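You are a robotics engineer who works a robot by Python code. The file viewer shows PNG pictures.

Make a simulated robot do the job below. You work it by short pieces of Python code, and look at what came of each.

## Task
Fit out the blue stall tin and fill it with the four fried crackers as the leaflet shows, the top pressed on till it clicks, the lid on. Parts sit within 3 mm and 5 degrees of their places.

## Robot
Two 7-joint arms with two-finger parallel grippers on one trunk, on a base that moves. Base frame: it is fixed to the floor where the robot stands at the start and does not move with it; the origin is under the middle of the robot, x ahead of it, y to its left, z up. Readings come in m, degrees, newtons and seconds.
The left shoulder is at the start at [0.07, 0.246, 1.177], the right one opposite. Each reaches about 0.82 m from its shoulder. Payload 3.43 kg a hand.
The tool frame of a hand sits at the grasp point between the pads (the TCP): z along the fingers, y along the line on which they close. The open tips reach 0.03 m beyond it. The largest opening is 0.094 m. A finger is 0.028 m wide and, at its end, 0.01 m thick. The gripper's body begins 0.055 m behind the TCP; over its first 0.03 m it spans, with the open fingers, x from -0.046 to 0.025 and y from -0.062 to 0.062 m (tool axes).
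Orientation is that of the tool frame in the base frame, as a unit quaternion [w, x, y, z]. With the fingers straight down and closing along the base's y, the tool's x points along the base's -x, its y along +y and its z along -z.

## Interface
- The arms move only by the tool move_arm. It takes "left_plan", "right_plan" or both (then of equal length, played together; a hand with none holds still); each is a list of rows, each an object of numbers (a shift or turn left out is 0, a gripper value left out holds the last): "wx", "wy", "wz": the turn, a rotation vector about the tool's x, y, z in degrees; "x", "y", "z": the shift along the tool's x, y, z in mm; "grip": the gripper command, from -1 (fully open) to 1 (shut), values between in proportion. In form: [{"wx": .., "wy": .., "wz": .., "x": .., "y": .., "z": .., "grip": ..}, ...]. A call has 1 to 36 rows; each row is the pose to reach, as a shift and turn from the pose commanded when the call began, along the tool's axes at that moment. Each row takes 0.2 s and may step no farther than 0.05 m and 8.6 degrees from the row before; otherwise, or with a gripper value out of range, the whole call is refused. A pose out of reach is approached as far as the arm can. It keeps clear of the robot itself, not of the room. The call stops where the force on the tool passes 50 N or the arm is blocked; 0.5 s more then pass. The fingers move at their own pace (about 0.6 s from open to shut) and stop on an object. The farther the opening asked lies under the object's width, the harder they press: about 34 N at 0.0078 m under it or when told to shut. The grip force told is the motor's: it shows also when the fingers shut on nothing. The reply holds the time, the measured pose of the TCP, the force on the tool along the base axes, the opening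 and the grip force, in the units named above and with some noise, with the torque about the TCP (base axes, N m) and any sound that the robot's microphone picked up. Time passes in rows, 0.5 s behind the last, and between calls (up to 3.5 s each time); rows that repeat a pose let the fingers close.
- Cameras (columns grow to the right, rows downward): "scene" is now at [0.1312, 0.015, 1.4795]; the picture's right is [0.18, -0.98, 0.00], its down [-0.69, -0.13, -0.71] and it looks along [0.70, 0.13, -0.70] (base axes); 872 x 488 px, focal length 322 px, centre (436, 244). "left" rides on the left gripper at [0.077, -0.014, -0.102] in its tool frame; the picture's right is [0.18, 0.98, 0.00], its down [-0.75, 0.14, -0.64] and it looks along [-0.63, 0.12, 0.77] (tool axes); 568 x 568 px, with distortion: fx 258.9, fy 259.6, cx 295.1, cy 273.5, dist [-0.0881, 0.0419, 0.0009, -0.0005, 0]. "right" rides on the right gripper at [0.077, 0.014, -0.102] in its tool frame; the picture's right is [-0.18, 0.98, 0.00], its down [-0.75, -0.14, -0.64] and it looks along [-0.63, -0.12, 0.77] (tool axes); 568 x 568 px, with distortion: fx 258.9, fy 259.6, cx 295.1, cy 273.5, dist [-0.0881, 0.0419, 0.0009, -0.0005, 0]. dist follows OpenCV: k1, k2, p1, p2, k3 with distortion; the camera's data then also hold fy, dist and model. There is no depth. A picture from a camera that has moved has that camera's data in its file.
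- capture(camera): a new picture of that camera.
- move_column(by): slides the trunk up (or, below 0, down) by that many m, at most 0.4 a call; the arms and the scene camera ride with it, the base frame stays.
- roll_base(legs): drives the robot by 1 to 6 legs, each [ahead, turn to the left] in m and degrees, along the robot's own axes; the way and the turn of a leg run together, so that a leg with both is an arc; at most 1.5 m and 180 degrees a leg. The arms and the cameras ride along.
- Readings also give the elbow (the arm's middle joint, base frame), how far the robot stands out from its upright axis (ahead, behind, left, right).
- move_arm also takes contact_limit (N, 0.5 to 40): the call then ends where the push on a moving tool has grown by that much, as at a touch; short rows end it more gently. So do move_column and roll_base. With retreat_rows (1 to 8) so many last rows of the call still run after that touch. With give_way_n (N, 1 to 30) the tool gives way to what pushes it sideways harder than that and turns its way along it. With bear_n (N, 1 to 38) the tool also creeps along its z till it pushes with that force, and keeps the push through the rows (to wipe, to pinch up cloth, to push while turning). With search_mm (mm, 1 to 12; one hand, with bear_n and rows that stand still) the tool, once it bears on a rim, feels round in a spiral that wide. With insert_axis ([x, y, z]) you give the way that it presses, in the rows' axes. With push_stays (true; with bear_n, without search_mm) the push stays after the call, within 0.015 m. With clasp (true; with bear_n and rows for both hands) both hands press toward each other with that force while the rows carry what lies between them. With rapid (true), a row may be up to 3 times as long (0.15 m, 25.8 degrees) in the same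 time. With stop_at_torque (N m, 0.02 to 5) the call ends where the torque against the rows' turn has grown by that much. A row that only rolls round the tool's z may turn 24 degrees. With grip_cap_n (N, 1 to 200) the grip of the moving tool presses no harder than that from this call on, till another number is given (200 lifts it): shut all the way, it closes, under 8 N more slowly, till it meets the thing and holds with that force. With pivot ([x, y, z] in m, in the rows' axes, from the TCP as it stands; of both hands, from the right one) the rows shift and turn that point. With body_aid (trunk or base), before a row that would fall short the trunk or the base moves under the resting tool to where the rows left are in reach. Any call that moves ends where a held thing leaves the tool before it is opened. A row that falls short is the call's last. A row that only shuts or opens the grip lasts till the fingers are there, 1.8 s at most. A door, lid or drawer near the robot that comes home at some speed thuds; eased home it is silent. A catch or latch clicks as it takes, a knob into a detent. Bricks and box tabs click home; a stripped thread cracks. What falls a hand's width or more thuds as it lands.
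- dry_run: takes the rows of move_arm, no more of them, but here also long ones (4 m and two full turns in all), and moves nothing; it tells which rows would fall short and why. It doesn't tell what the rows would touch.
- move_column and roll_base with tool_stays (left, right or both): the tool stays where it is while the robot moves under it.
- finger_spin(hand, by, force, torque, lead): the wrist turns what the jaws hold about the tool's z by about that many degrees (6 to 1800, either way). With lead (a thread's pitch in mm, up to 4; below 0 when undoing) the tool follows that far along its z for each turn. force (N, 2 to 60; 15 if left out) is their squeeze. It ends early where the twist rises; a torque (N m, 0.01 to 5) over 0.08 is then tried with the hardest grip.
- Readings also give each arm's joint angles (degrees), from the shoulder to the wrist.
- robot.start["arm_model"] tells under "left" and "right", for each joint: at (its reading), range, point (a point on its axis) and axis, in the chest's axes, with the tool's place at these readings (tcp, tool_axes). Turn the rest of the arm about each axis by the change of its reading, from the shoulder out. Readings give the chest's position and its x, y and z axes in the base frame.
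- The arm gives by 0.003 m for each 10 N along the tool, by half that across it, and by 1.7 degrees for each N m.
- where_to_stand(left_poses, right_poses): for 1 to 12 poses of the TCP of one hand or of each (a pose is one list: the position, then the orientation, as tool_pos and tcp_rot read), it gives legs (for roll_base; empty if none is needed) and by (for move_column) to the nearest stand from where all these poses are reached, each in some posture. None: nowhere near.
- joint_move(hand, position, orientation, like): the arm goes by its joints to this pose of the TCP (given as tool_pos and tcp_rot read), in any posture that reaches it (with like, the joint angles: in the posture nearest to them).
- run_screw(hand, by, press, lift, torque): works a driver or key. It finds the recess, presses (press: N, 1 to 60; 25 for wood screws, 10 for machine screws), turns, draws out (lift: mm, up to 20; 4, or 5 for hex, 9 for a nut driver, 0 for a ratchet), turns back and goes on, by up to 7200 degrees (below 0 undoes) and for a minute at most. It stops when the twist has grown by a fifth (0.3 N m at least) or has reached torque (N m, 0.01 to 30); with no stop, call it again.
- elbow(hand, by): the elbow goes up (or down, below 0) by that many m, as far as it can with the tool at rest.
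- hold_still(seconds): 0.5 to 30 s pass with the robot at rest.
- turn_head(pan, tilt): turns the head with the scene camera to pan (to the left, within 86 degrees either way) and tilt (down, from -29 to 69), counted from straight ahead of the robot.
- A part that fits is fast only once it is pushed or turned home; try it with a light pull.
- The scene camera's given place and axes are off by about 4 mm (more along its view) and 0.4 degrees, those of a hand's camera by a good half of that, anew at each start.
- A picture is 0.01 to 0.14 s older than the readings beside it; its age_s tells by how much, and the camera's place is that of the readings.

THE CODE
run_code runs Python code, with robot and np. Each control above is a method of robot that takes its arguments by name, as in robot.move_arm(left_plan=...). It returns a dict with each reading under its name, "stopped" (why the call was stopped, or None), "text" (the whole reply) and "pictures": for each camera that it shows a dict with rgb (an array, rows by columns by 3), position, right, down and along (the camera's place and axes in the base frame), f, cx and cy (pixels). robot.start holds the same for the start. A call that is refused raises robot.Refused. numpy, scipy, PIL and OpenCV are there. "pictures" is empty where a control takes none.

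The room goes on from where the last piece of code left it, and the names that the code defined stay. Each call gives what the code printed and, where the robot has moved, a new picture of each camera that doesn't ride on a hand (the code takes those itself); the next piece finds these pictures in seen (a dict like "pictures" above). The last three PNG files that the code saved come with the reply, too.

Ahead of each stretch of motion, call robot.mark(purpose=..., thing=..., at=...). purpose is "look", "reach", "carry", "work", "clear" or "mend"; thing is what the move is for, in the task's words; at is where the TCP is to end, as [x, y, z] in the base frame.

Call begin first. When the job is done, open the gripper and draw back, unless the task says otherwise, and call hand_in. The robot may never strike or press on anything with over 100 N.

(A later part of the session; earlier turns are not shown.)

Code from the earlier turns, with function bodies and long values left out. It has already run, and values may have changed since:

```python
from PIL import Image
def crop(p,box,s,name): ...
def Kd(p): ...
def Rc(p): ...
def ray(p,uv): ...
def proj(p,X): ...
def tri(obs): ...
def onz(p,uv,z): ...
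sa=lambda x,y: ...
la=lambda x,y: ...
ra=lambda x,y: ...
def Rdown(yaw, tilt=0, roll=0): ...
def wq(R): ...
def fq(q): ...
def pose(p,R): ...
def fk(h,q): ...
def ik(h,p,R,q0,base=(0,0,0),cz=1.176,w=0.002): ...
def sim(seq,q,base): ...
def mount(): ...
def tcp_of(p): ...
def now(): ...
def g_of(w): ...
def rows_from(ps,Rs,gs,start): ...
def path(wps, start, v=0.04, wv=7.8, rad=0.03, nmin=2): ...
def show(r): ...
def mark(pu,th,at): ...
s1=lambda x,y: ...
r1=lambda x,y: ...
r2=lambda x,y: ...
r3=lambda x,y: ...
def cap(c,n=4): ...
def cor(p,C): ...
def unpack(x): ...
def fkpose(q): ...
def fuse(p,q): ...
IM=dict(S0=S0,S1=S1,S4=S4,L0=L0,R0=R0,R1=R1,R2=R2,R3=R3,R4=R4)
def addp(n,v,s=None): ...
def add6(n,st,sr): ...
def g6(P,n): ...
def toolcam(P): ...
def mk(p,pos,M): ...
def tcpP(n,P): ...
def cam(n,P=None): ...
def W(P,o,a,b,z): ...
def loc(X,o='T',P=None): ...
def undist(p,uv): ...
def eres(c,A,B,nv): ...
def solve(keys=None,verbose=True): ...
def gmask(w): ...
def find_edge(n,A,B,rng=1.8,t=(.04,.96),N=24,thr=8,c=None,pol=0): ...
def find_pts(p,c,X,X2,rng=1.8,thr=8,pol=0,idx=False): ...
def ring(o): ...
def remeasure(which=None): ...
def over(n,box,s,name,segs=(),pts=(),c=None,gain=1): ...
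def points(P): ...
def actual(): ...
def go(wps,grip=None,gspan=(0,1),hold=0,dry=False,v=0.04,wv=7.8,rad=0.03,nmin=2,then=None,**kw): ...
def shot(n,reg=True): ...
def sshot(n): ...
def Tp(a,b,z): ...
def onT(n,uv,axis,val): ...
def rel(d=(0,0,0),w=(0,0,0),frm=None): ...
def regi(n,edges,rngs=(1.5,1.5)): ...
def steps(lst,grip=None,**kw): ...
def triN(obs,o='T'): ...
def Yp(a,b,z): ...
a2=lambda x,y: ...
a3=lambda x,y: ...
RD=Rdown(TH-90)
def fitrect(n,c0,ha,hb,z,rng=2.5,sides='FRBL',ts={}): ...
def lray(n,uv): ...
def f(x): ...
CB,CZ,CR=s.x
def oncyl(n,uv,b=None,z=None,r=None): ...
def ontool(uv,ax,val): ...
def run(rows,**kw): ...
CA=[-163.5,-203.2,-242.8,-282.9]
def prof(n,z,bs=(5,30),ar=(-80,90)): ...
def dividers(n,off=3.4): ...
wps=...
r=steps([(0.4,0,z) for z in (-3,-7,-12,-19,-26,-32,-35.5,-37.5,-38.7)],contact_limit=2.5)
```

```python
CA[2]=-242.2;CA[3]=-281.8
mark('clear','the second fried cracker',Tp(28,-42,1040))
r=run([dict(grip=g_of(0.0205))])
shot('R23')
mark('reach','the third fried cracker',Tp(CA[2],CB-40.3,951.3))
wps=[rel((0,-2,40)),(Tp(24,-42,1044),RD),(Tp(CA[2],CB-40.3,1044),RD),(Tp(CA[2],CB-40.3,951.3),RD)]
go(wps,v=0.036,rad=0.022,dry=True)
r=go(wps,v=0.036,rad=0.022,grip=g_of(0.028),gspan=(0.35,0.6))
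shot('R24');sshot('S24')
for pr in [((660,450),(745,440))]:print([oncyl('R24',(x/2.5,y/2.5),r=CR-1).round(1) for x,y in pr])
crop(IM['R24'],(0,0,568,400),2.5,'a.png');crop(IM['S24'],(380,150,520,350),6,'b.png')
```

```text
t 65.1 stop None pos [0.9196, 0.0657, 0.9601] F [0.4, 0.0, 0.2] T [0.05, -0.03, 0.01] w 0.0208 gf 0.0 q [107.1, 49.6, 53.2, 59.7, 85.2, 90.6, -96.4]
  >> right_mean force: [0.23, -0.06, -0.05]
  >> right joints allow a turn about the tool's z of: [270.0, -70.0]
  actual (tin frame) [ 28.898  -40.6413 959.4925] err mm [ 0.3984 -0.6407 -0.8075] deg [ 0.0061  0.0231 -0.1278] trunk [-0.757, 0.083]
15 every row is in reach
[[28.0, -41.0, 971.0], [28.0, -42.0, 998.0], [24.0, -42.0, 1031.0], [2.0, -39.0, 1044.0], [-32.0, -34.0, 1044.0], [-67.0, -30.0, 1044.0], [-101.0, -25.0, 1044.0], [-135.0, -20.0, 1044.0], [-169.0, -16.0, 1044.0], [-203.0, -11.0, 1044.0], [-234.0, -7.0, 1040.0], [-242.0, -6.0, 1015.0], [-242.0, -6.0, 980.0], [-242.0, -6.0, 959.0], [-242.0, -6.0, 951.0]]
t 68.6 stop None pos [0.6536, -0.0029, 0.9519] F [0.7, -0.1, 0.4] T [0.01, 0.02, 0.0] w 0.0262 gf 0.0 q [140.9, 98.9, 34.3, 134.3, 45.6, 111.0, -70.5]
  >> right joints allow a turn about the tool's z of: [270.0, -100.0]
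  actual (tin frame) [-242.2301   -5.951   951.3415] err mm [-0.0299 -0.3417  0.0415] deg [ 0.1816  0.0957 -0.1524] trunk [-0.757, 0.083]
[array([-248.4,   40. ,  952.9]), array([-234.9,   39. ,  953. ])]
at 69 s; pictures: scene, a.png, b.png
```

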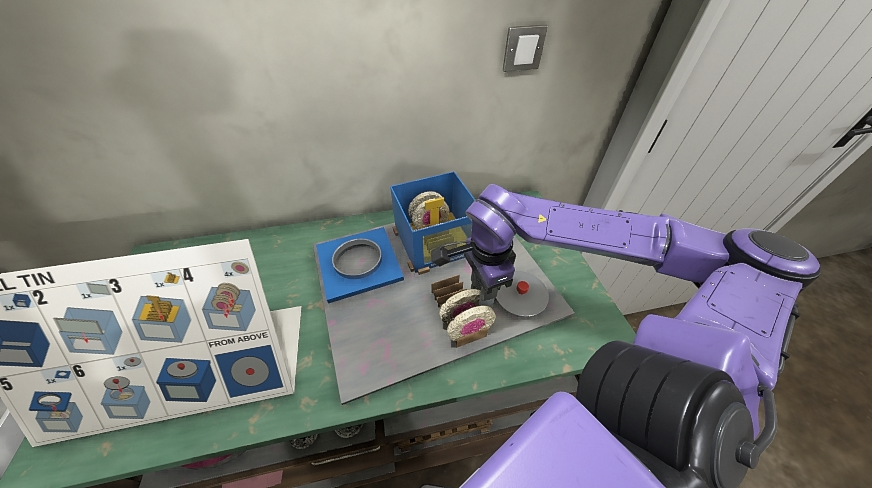

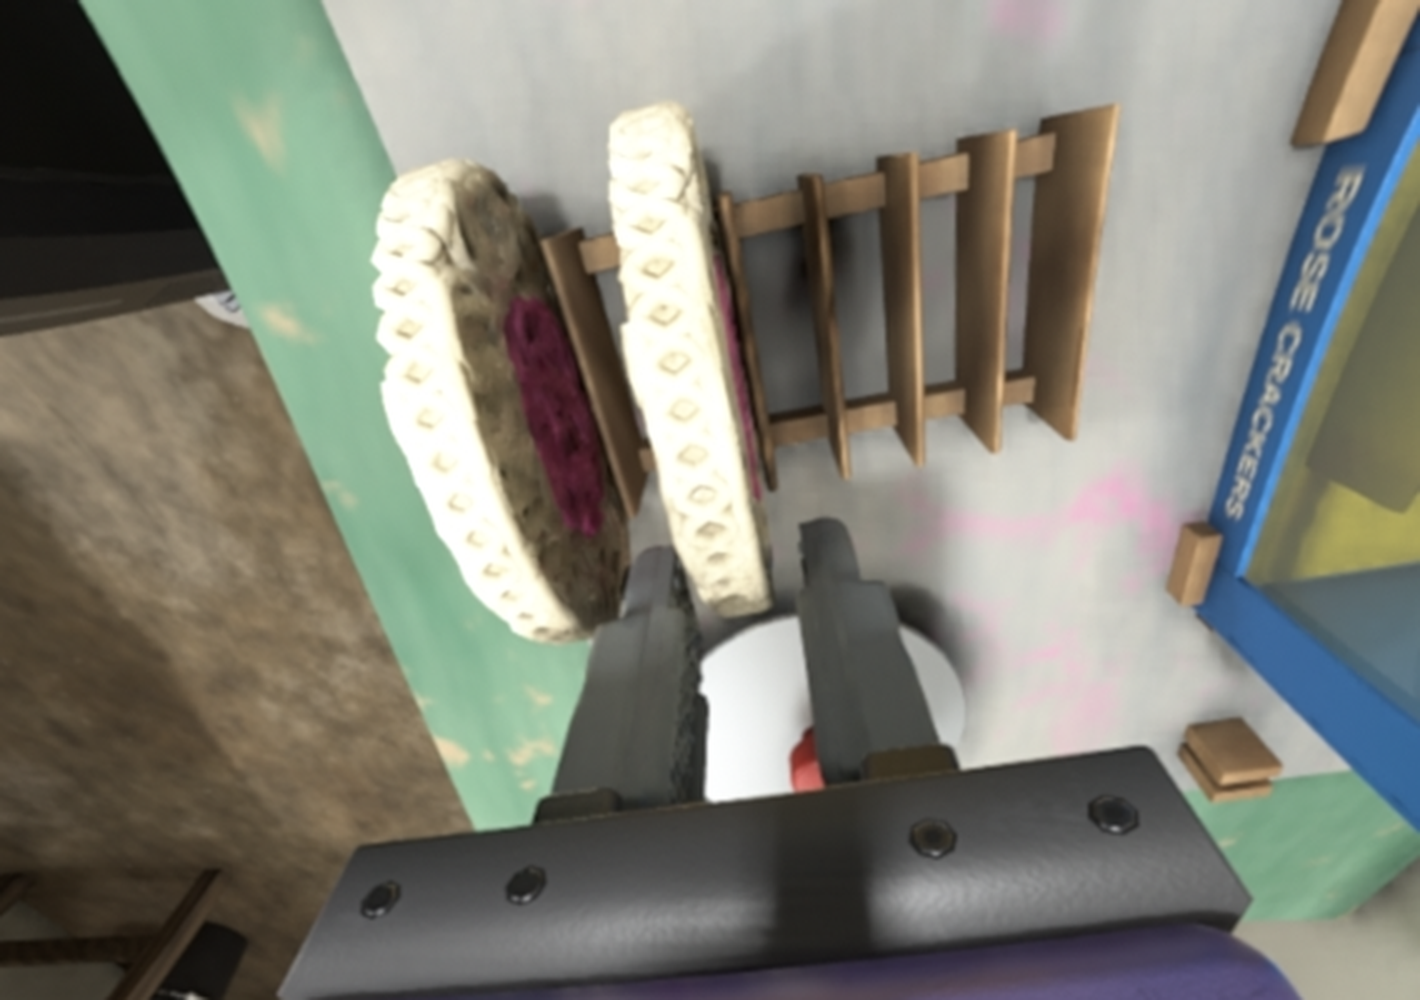

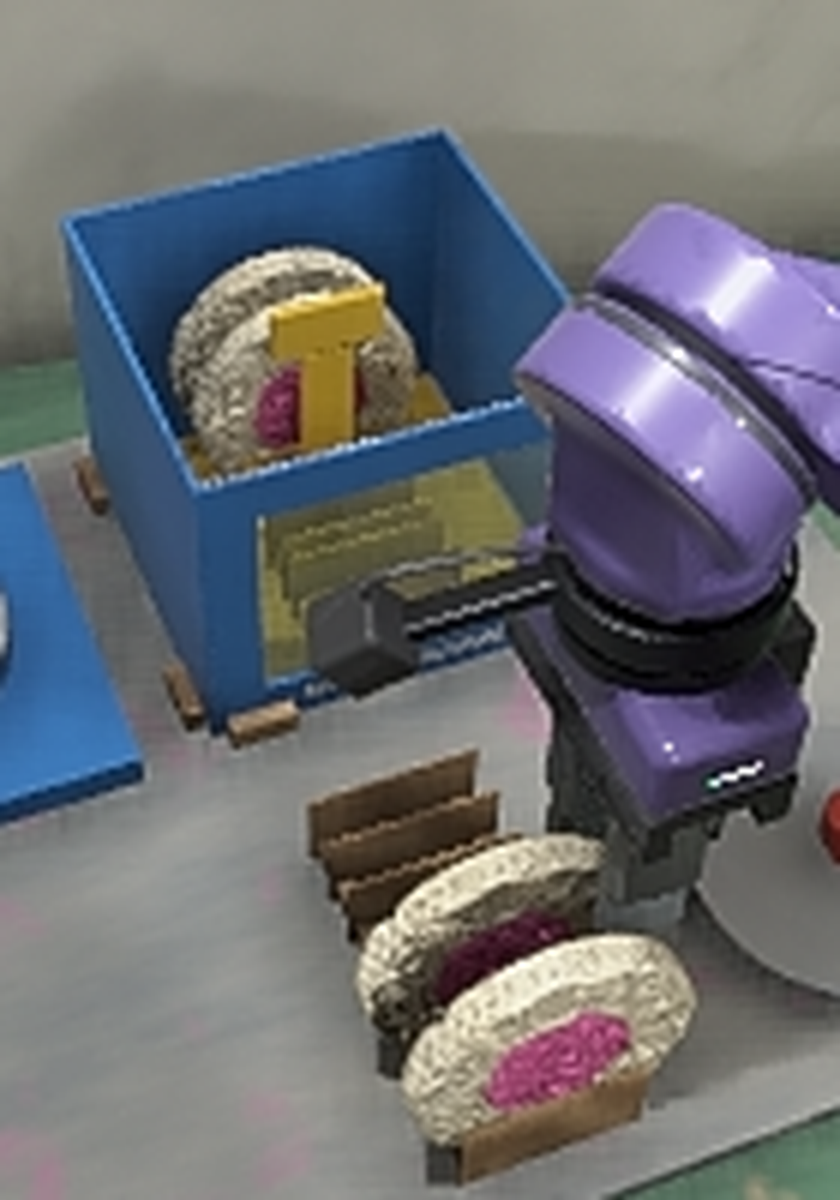

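```python
CA[2]=-242.9;CA[3]=-283.0
r=steps([(-0.7,0.3,0),(-0.7,0.3,0)],grip=[g_of(0.022),1.0],grip_cap_n=10)
shot('R25')
if 0.013<r['right_gripper_width']<0.017 and r['right_finger_force']>4:
    mark('carry','the third fried cracker',Tp(-21.7,-40,959))
    wps=[(Tp(CA[2],CB-40,1050),RD),(Tp(-170,-14,1115),RD),(Tp(-25,-40,1115),RD),(Tp(-21.9,-40,1078),RD),(Tp(-21.9,-40,999),RD)]
    r=go(wps,rad=0.02,v=0.036)
    shot('R26');regi('R26',ring('T')+ring('I'),rngs=(2.5,1.5,1.5));dividers('R26')
    crop(IM['R26'],(100,0,500,340),3.4,'a.png')
```

```text
t 70.1 stop None pos [0.6532, -0.0014, 0.9525] F [0.0, -1.4, 0.5] T [0.0, 0.04, 0.0] w 0.0147 gf 9.7 q [140.9, 98.9, 34.3, 134.4, 45.7, 110.9, -70.4]
  >> right joints allow a turn about the tool's z of: [270.0, -100.0]
  actual (tin frame) [-242.1292   -5.416   951.2456] err mm [ 0.7707 -0.1066 -0.0544] deg [ 0.242   0.103  -0.0867] trunk [-0.757, 0.083]
t 73.7 stop None pos [0.8699, 0.0474, 0.9985] F [-0.4, 0.4, 0.0] T [-0.03, 0.02, 0.01] w 0.0146 gf 9.2 q [118.7, 60.4, 51.4, 79.3, 77.1, 95.8, -89.6]
  >> right joints allow a turn about the tool's z of: [260.0, -80.0]
  actual (tin frame) [-21.9446 -39.4916 998.8128] err mm [-0.0449  0.5083 -0.1872] deg [-0.0668 -0.1557 -0.0987] trunk [-0.757, 0.083]
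R26 [ 0.0574  0.0226 -0.3572  0.0542  0.2727 -0.1231] [('TFL', 'TFR', 20, 0.0), ('TBR', 'TBL', 13, 0.22), ('IFL', 'IFR', 20, 0.0), ('IBR', 'IBL', 15, -0.21)]
rack offset by divider [2.4, 5.6, 5.0, 3.2, 4.0, 5.4, 1.3, 5.6] tcp [-21.8829 -39.4917 998.4556] low [-21.6348 -39.5937 898.4559] yaw -0.11
at 74 s; pictures: scene, a.png
```

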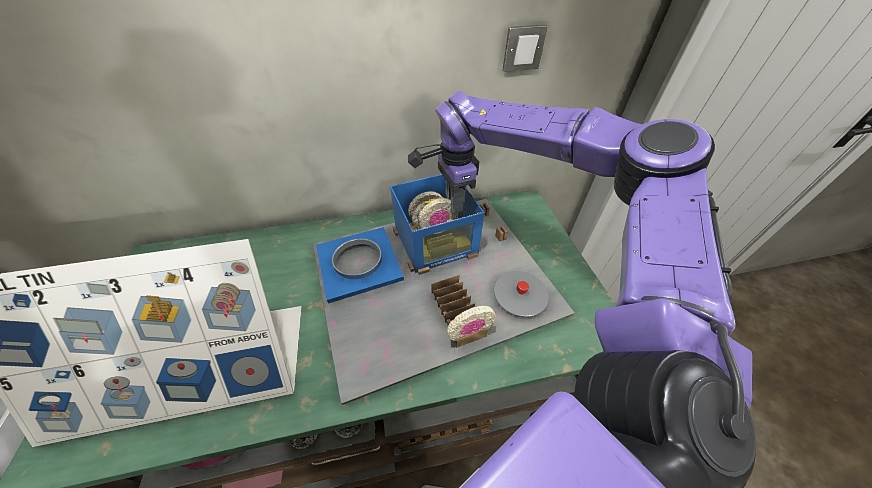

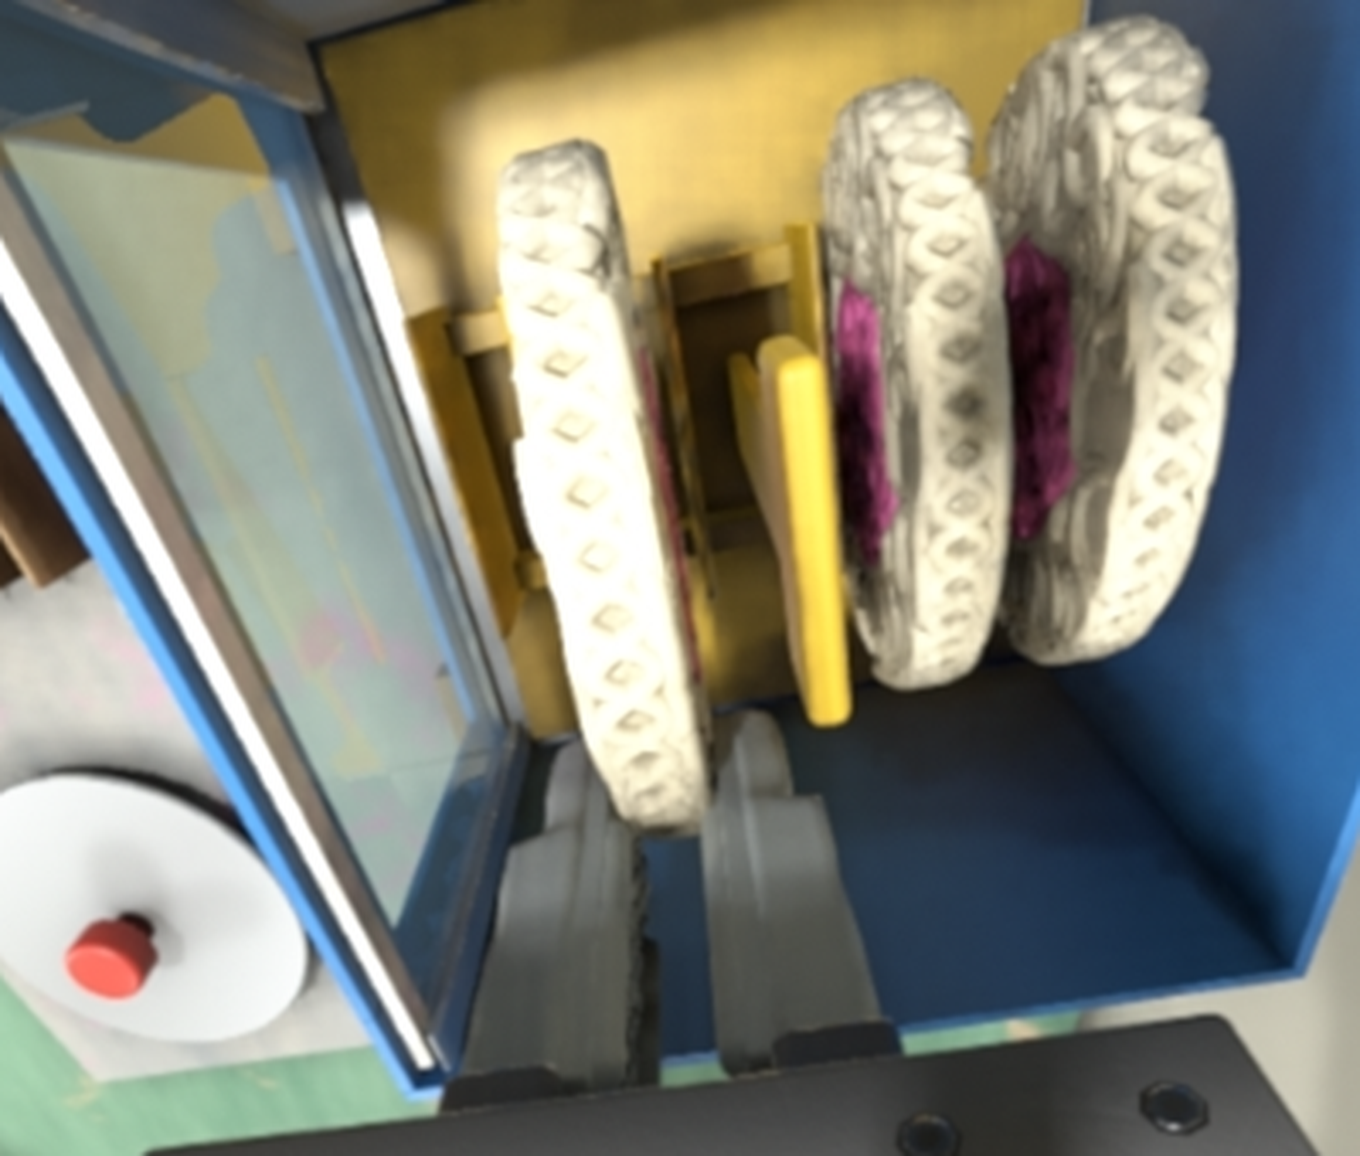

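```python
r=steps([(0.3,-0.3,z) for z in (-3,-7,-12,-19,-26,-32,-36,-38.3,-39.6)],contact_limit=2.5)
shot('R27');regi('R27',ring('T')+ring('I'),rngs=(2.5,1.5,1.5));dividers('R27')
crop(IM['R27'],(100,0,500,340),3.4,'a.png')
wps=[rel((0,-2,40)),(Tp(-26,-42,1044),RD),(Tp(CA[3],CB,1044),RD),(Tp(CA[3],CB,962),RD)]
go(wps,v=0.036,rad=0.022,dry=True)
```

```text
t 76.0 stop None pos [0.8721, 0.048, 0.959] F [-0.1, 0.0, 0.0] T [0.01, -0.01, -0.02] w 0.0146 gf 9.6 q [113.7, 60.2, 51.7, 78.7, 78.6, 89.9, -87.3]
  >> right joints allow a turn about the tool's z of: [260.0, -80.0]
  actual (tin frame) [-20.6099 -39.9815 959.7025] err mm [0.9901 0.3193 0.3025] deg [ 0.0119 -0.0787 -0.0371] trunk [-0.757, 0.083]
R27 [-0.0306 -0.0121 -0.4017 -0.4318  0.2274 -0.5757] [('TFL', 'TFR', 11, -0.32), ('TBR', 'TBL', 5, 0.33), ('IFL', 'IFR', 11, 0.2), ('IBR', 'IBL', 6, -0.25)]
rack offset by divider [2.6, 4.1, 1.6, 5.5, 4.1, 1.3, 1.3, 5.6] tcp [-20.6428 -39.9815 959.3008] low [-20.5424 -39.9927 859.3009] yaw -0.07
15 every row is in reach
[[-22.0, -41.0, 970.0], [-22.0, -42.0, 996.0], [-25.0, -42.0, 1029.0], [-44.0, -36.0, 1044.0], [-77.0, -27.0, 1044.0], [-109.0, -17.0, 1044.0], [-141.0, -8.0, 1044.0], [-173.0, 2.0, 1044.0], [-206.0, 12.0, 1044.0], [-238.0, 21.0, 1044.0], [-269.0, 31.0, 1043.0], [-283.0, 35.0, 1024.0], [-283.0, 35.0, 990.0], [-283.0, 35.0, 969.0], [-283.0, 35.0, 962.0]]
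at 76 s; pictures: scene, a.png
```

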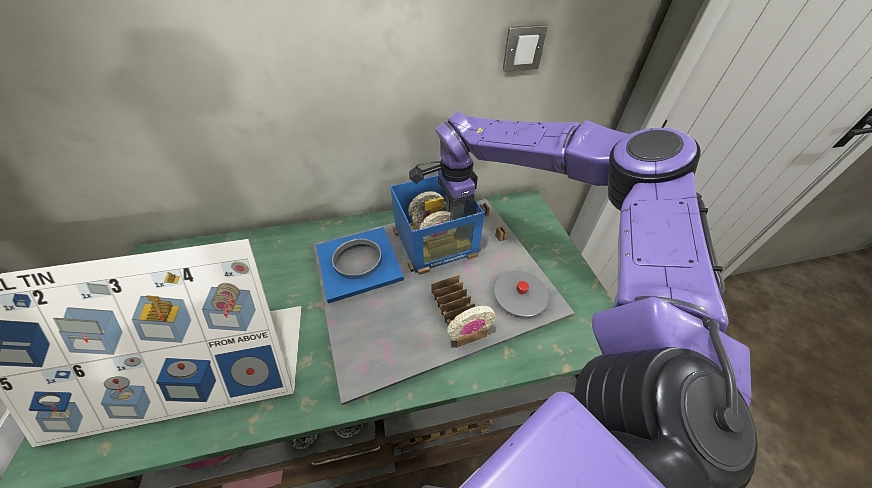

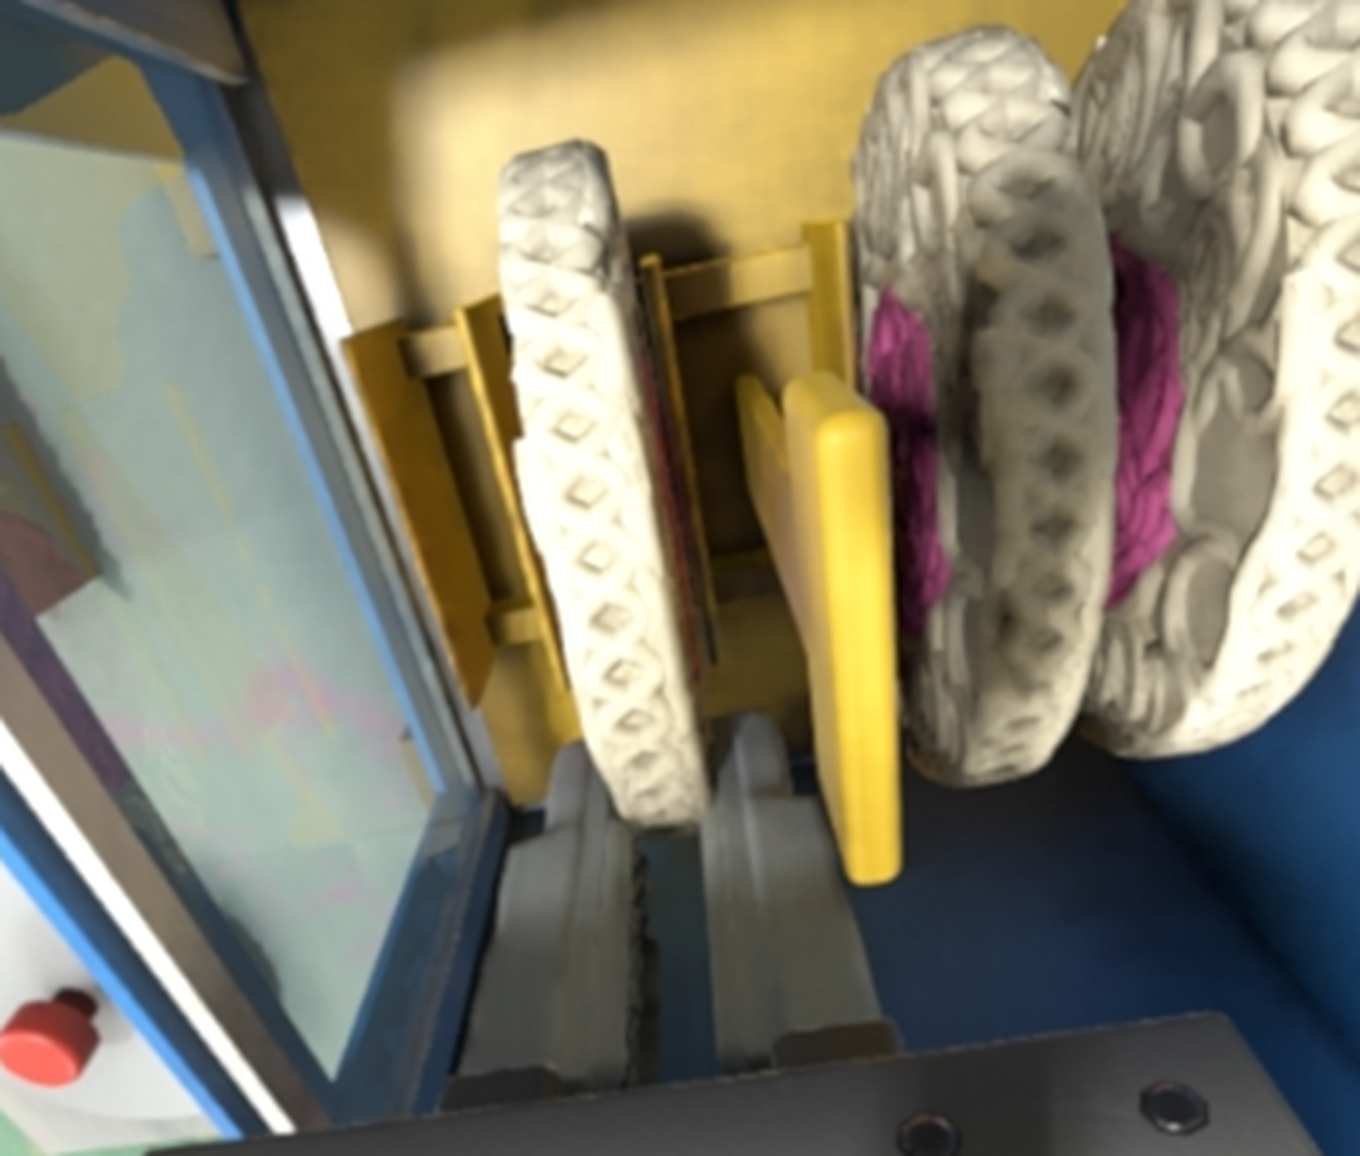

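```python
mark('clear','the third fried cracker',Tp(-22,-42,1040))
r=run([dict(grip=g_of(0.0198))])
mark('reach','the fourth fried cracker',Tp(CA[3],CB,962))
wps=[rel((0,-2,40)),(Tp(-26,-42,1044),RD),(Tp(CA[3],CB,1044),RD),(Tp(CA[3],CB,962),RD)]
r=go(wps,v=0.036,rad=0.022,grip=g_of(0.03),gspan=(0.35,0.6))
shot('R28');sshot('S28')
Image.fromarray(np.hstack([IM[n]['rgb'][100:330,200:400] for n in('R14','R28')])).resize((1400,805),Image.LANCZOS).save('a.png');crop(IM['S28'],(380,150,520,350),6,'b.png')
```

```text
t 76.6 stop None pos [0.8718, 0.0477, 0.9595] F [0.0, 0.0, -0.5] T [0.0, 0.02, -0.02] w 0.0195 gf 0.0 q [113.7, 60.3, 51.7, 78.7, 78.5, 89.9, -87.3]
  >> right_mean force: [0.04, 0.0, 0.11]
  >> right joints allow a turn about the tool's z of: [260.0, -80.0]
  actual (tin frame) [-20.8582 -40.9633 959.4592] err mm [ 0.7424 -0.6626  0.0592] deg [-0.024  -0.1477 -0.0865] trunk [-0.757, 0.083]
t 80.1 stop None pos [0.6004, 0.0206, 0.962] F [-0.1, -0.7, 0.6] T [0.0, -0.02, 0.05] w 0.0306 gf 0.0 q [136.3, 93.8, 38.6, 142.9, 49.7, 108.1, -57.6]
  >> right joints allow a turn about the tool's z of: [230.0, -110.0]
  actual (tin frame) [-283.1018   34.1388  961.2981] err mm [-0.1014 -0.5519 -0.7019] deg [ 0.0608  0.0345 -0.0481] trunk [-0.757, 0.083]
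at 80 s; pictures: scene, a.png, b.png
```

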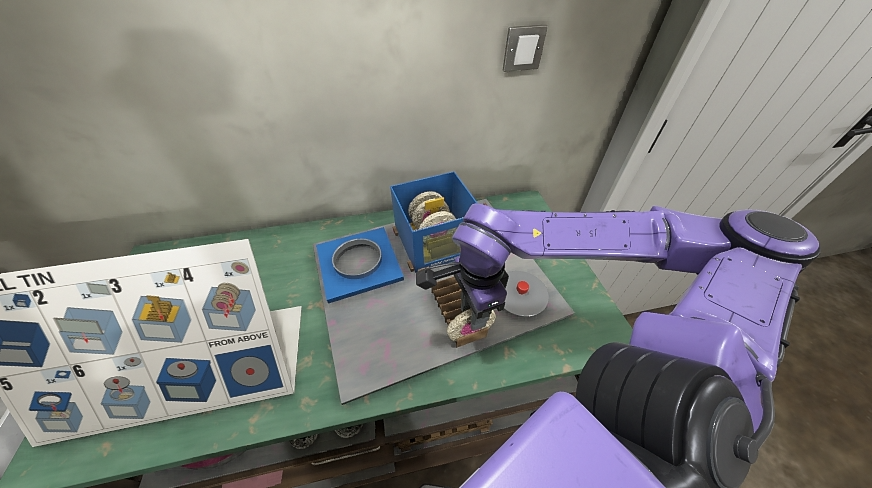

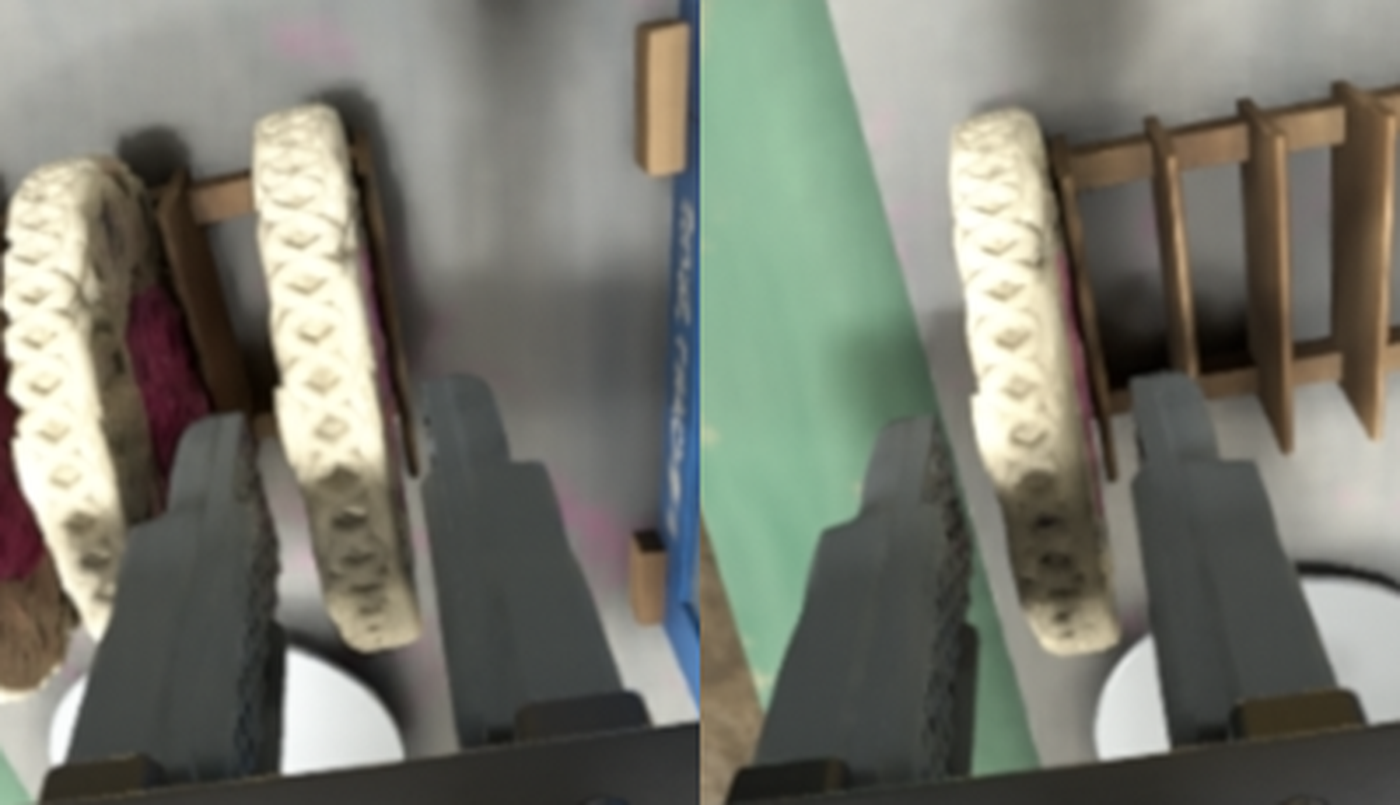

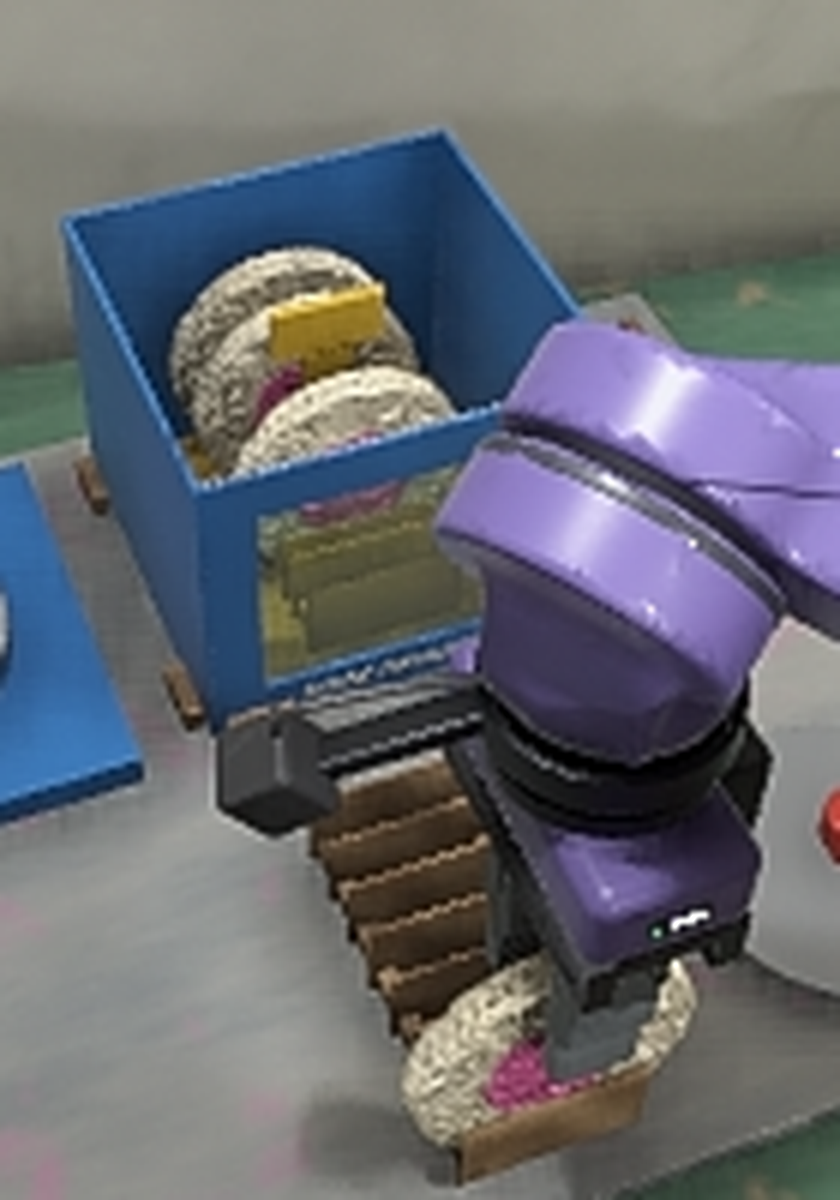

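```python
r=run([dict(grip=1.0)],grip_cap_n=8)
shot('R29')
if 0.013<r['right_gripper_width']<0.017 and r['right_finger_force']>3:
    mark('carry','the fourth fried cracker',Tp(-52.6,-0.5,969))
    wps=[(Tp(CA[3],CB,1040),RD),(Tp(-185,20,1125),RD),(Tp(-55,0,1125),RD),(Tp(-52.6,-0.5,1088),RD),(Tp(-52.6,-0.5,1009),RD)]
    go(wps,rad=0.018,v=0.036,dry=True)
    r=go(wps,rad=0.018,v=0.036)
    shot('R30');regi('R30',ring('T')+ring('I'),rngs=(2.5,1.5,1.5));dividers('R30')
    crop(IM['R30'],(150,20,550,340),3.4,'a.png')
```

```text
t 81.9 stop None pos [0.6008, 0.0205, 0.9623] F [-0.7, -0.4, 1.0] T [0.02, 0.01, 0.02] w 0.0145 gf 6.6 q [136.3, 93.8, 38.6, 142.8, 49.8, 108.2, -57.7]
  >> right_mean force: [-0.01, -0.05, 0.19]
  >> right joints allow a turn about the tool's z of: [230.0, -110.0]
  actual (tin frame) [-283.0478   33.8522  961.3673] err mm [-0.0473 -0.8385 -0.6327] deg [ 0.0694  0.1366 -0.071 ] trunk [-0.757, 0.083]
15 every row is in reach
[[-283.0, 35.0, 973.0], [-283.0, 35.0, 1000.0], [-281.0, 34.0, 1035.0], [-260.0, 31.0, 1060.0], [-233.0, 27.0, 1083.0], [-207.0, 23.0, 1106.0], [-178.0, 19.0, 1124.0], [-144.0, 14.0, 1125.0], [-109.0, 8.0, 1125.0], [-74.0, 3.0, 1125.0], [-54.0, -0.0, 1109.0], [-53.0, -0.0, 1074.0], [-53.0, -1.0, 1039.0], [-53.0, -1.0, 1017.0], [-53.0, -1.0, 1009.0]]
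t 85.6 stop None pos [0.8278, 0.0733, 1.0094] F [0.0, 1.0, 0.5] T [0.02, 0.0, 0.0] w 0.0145 gf 6.5 q [119.9, 62.1, 54.2, 88.9, 74.0, 98.1, -82.0]
  >> right joints allow a turn about the tool's z of: [260.0, -90.0]
  actual (tin frame) [ -51.8068   -0.522  1007.9238] err mm [ 0.7932 -0.0215 -1.0762] deg [0.0646 0.1137 0.0431] trunk [-0.757, 0.083]
R30 [ 0.3501 -0.1912  0.0812  0.1868  0.2645 -1.0806] [('TFL', 'TFR', 11, -0.12), ('TBR', 'TBL', 11, 0.23), ('TBL', 'TFL', 14, -0.58), ('IFL', 'IFR', 11, 0.14), ('IBR', 'IBL', 11, -0.22), ('IBL', 'IFL', 16, 0.38)]
rack offset by divider [1.3, 1.3, 2.9, 4.5, 4.1, 5.6, 5.6, 5.6] tcp [ -51.5516   -0.8286 1008.005 ] low [-51.7676  -0.6884 908.0053] yaw -0.02
at 86 s; pictures: scene, a.png
```

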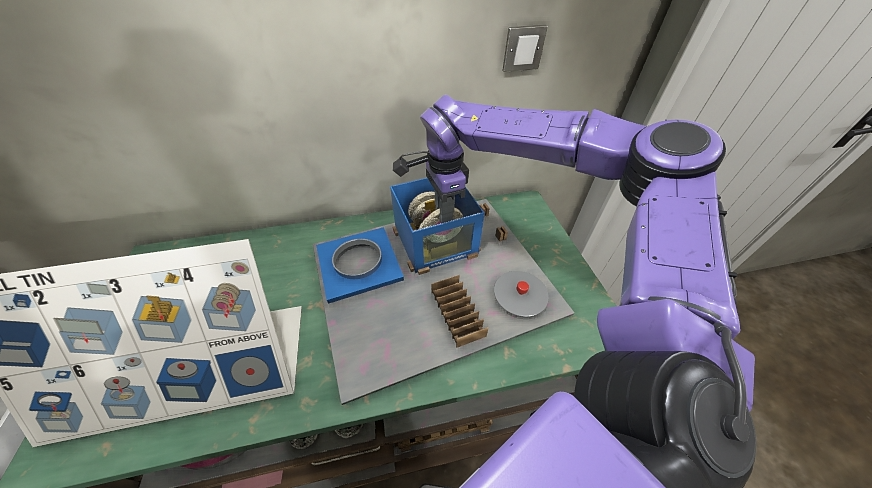

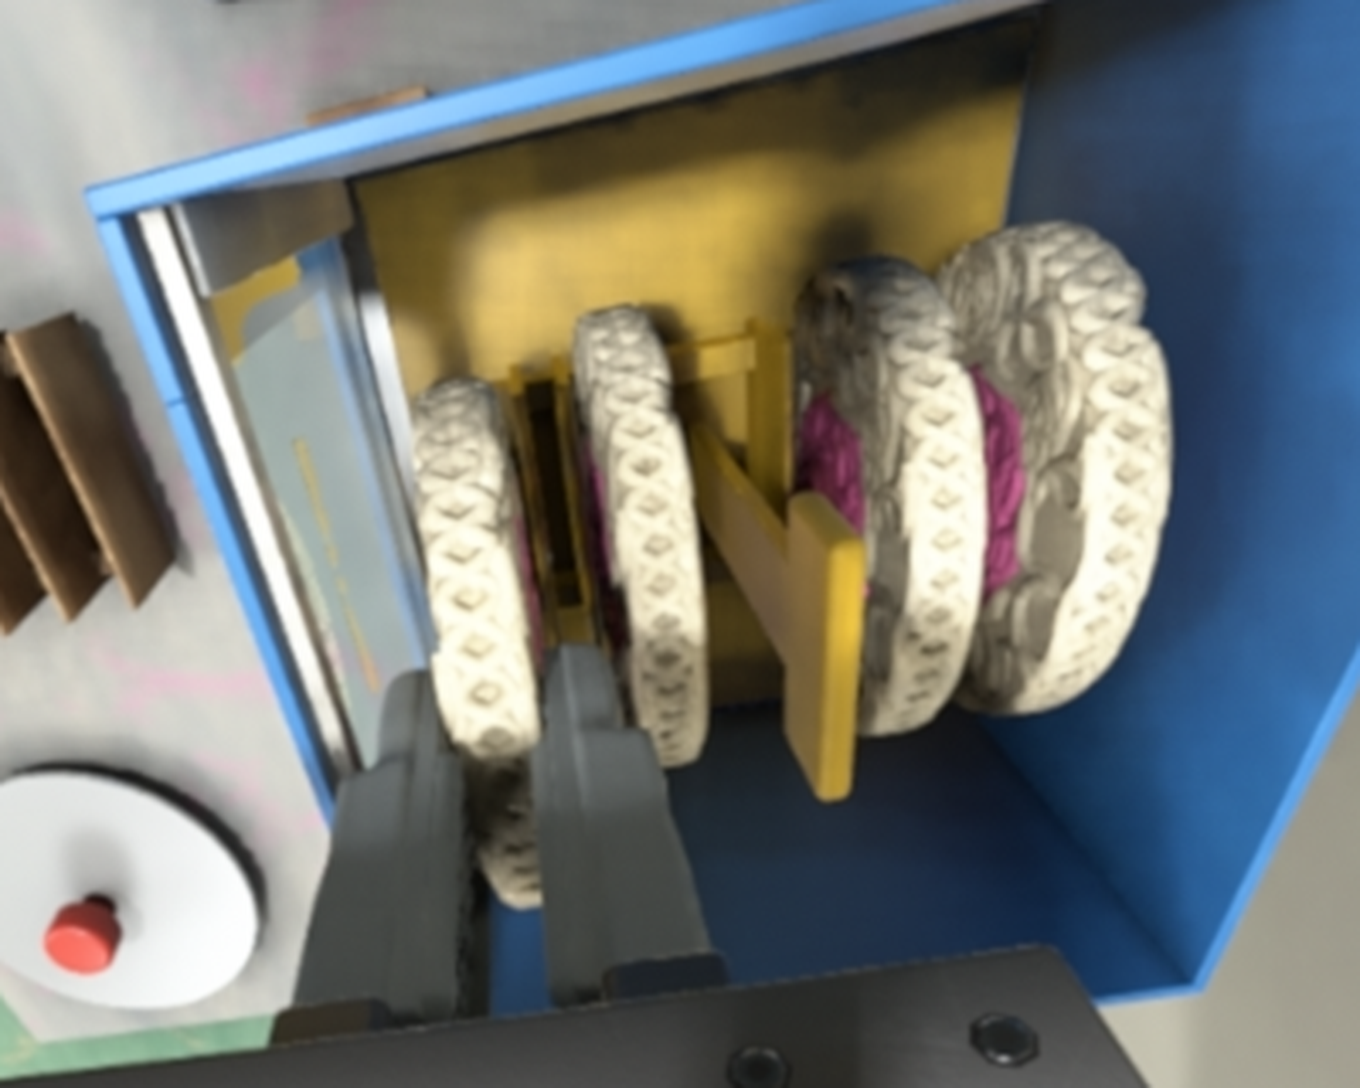

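```python
print(onT('R30',(150+512/3.4,20+388/3.4),2,892.5),onT('R30',(150+200/3.4,20+310/3.4),2,985.5),onT('R30',(150+172/3.4,20+314/3.4),2,985.5))
r=steps([(-1.1,0.1,z) for z in (-3,-7,-12,-19,-26,-32,-36,-38.3,-39.8)],contact_limit=2.5)
shot('R31');regi('R31',ring('T')+ring('I'),rngs=(2.5,1.5,1.5));dividers('R31')
crop(IM['R31'],(100,20,568,340),3,'a.png')
crop(IM['R10'],(400,0,568,240),5,'b.png');crop(IM['S28'],(305,220,410,310),12,'c.png')
```

```text
[-42.4467  36.0813 892.5   ] [-77.4583  70.6787 985.5   ] [-81.064   70.9918 985.5   ]
t 87.9 stop None pos [0.8268, 0.0725, 0.9709] F [0.4, -0.1, 0.3] T [0.0, 0.0, -0.01] w 0.0145 gf 6.4 q [115.4, 62.3, 53.9, 89.3, 74.7, 92.1, -79.0]
  >> right joints allow a turn about the tool's z of: [250.0, -90.0]
  actual (tin frame) [-52.9877  -0.5229 968.9085] err mm [ 0.7123 -0.1231 -0.2915] deg [0.1025 0.0719 0.0315] trunk [-0.757, 0.083]
R31 [ 0.4039 -0.087   0.1137 -0.2339 -0.1117  0.9845] [('TFL', 'TFR', 10, -0.27), ('TBL', 'TFL', 7, -0.19), ('IFL', 'IFR', 10, 0.19), ('IBL', 'IFL', 11, 0.25)]
rack offset by divider [3.5, 5.1, 4.2, 5.6, 3.9, 3.0, 4.9, 1.3] tcp [-52.6441  -0.7523 969.0222] low [-52.7679  -0.5994 869.0224] yaw 0.09
at 88 s; pictures: scene, a.png, b.png, c.png
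```

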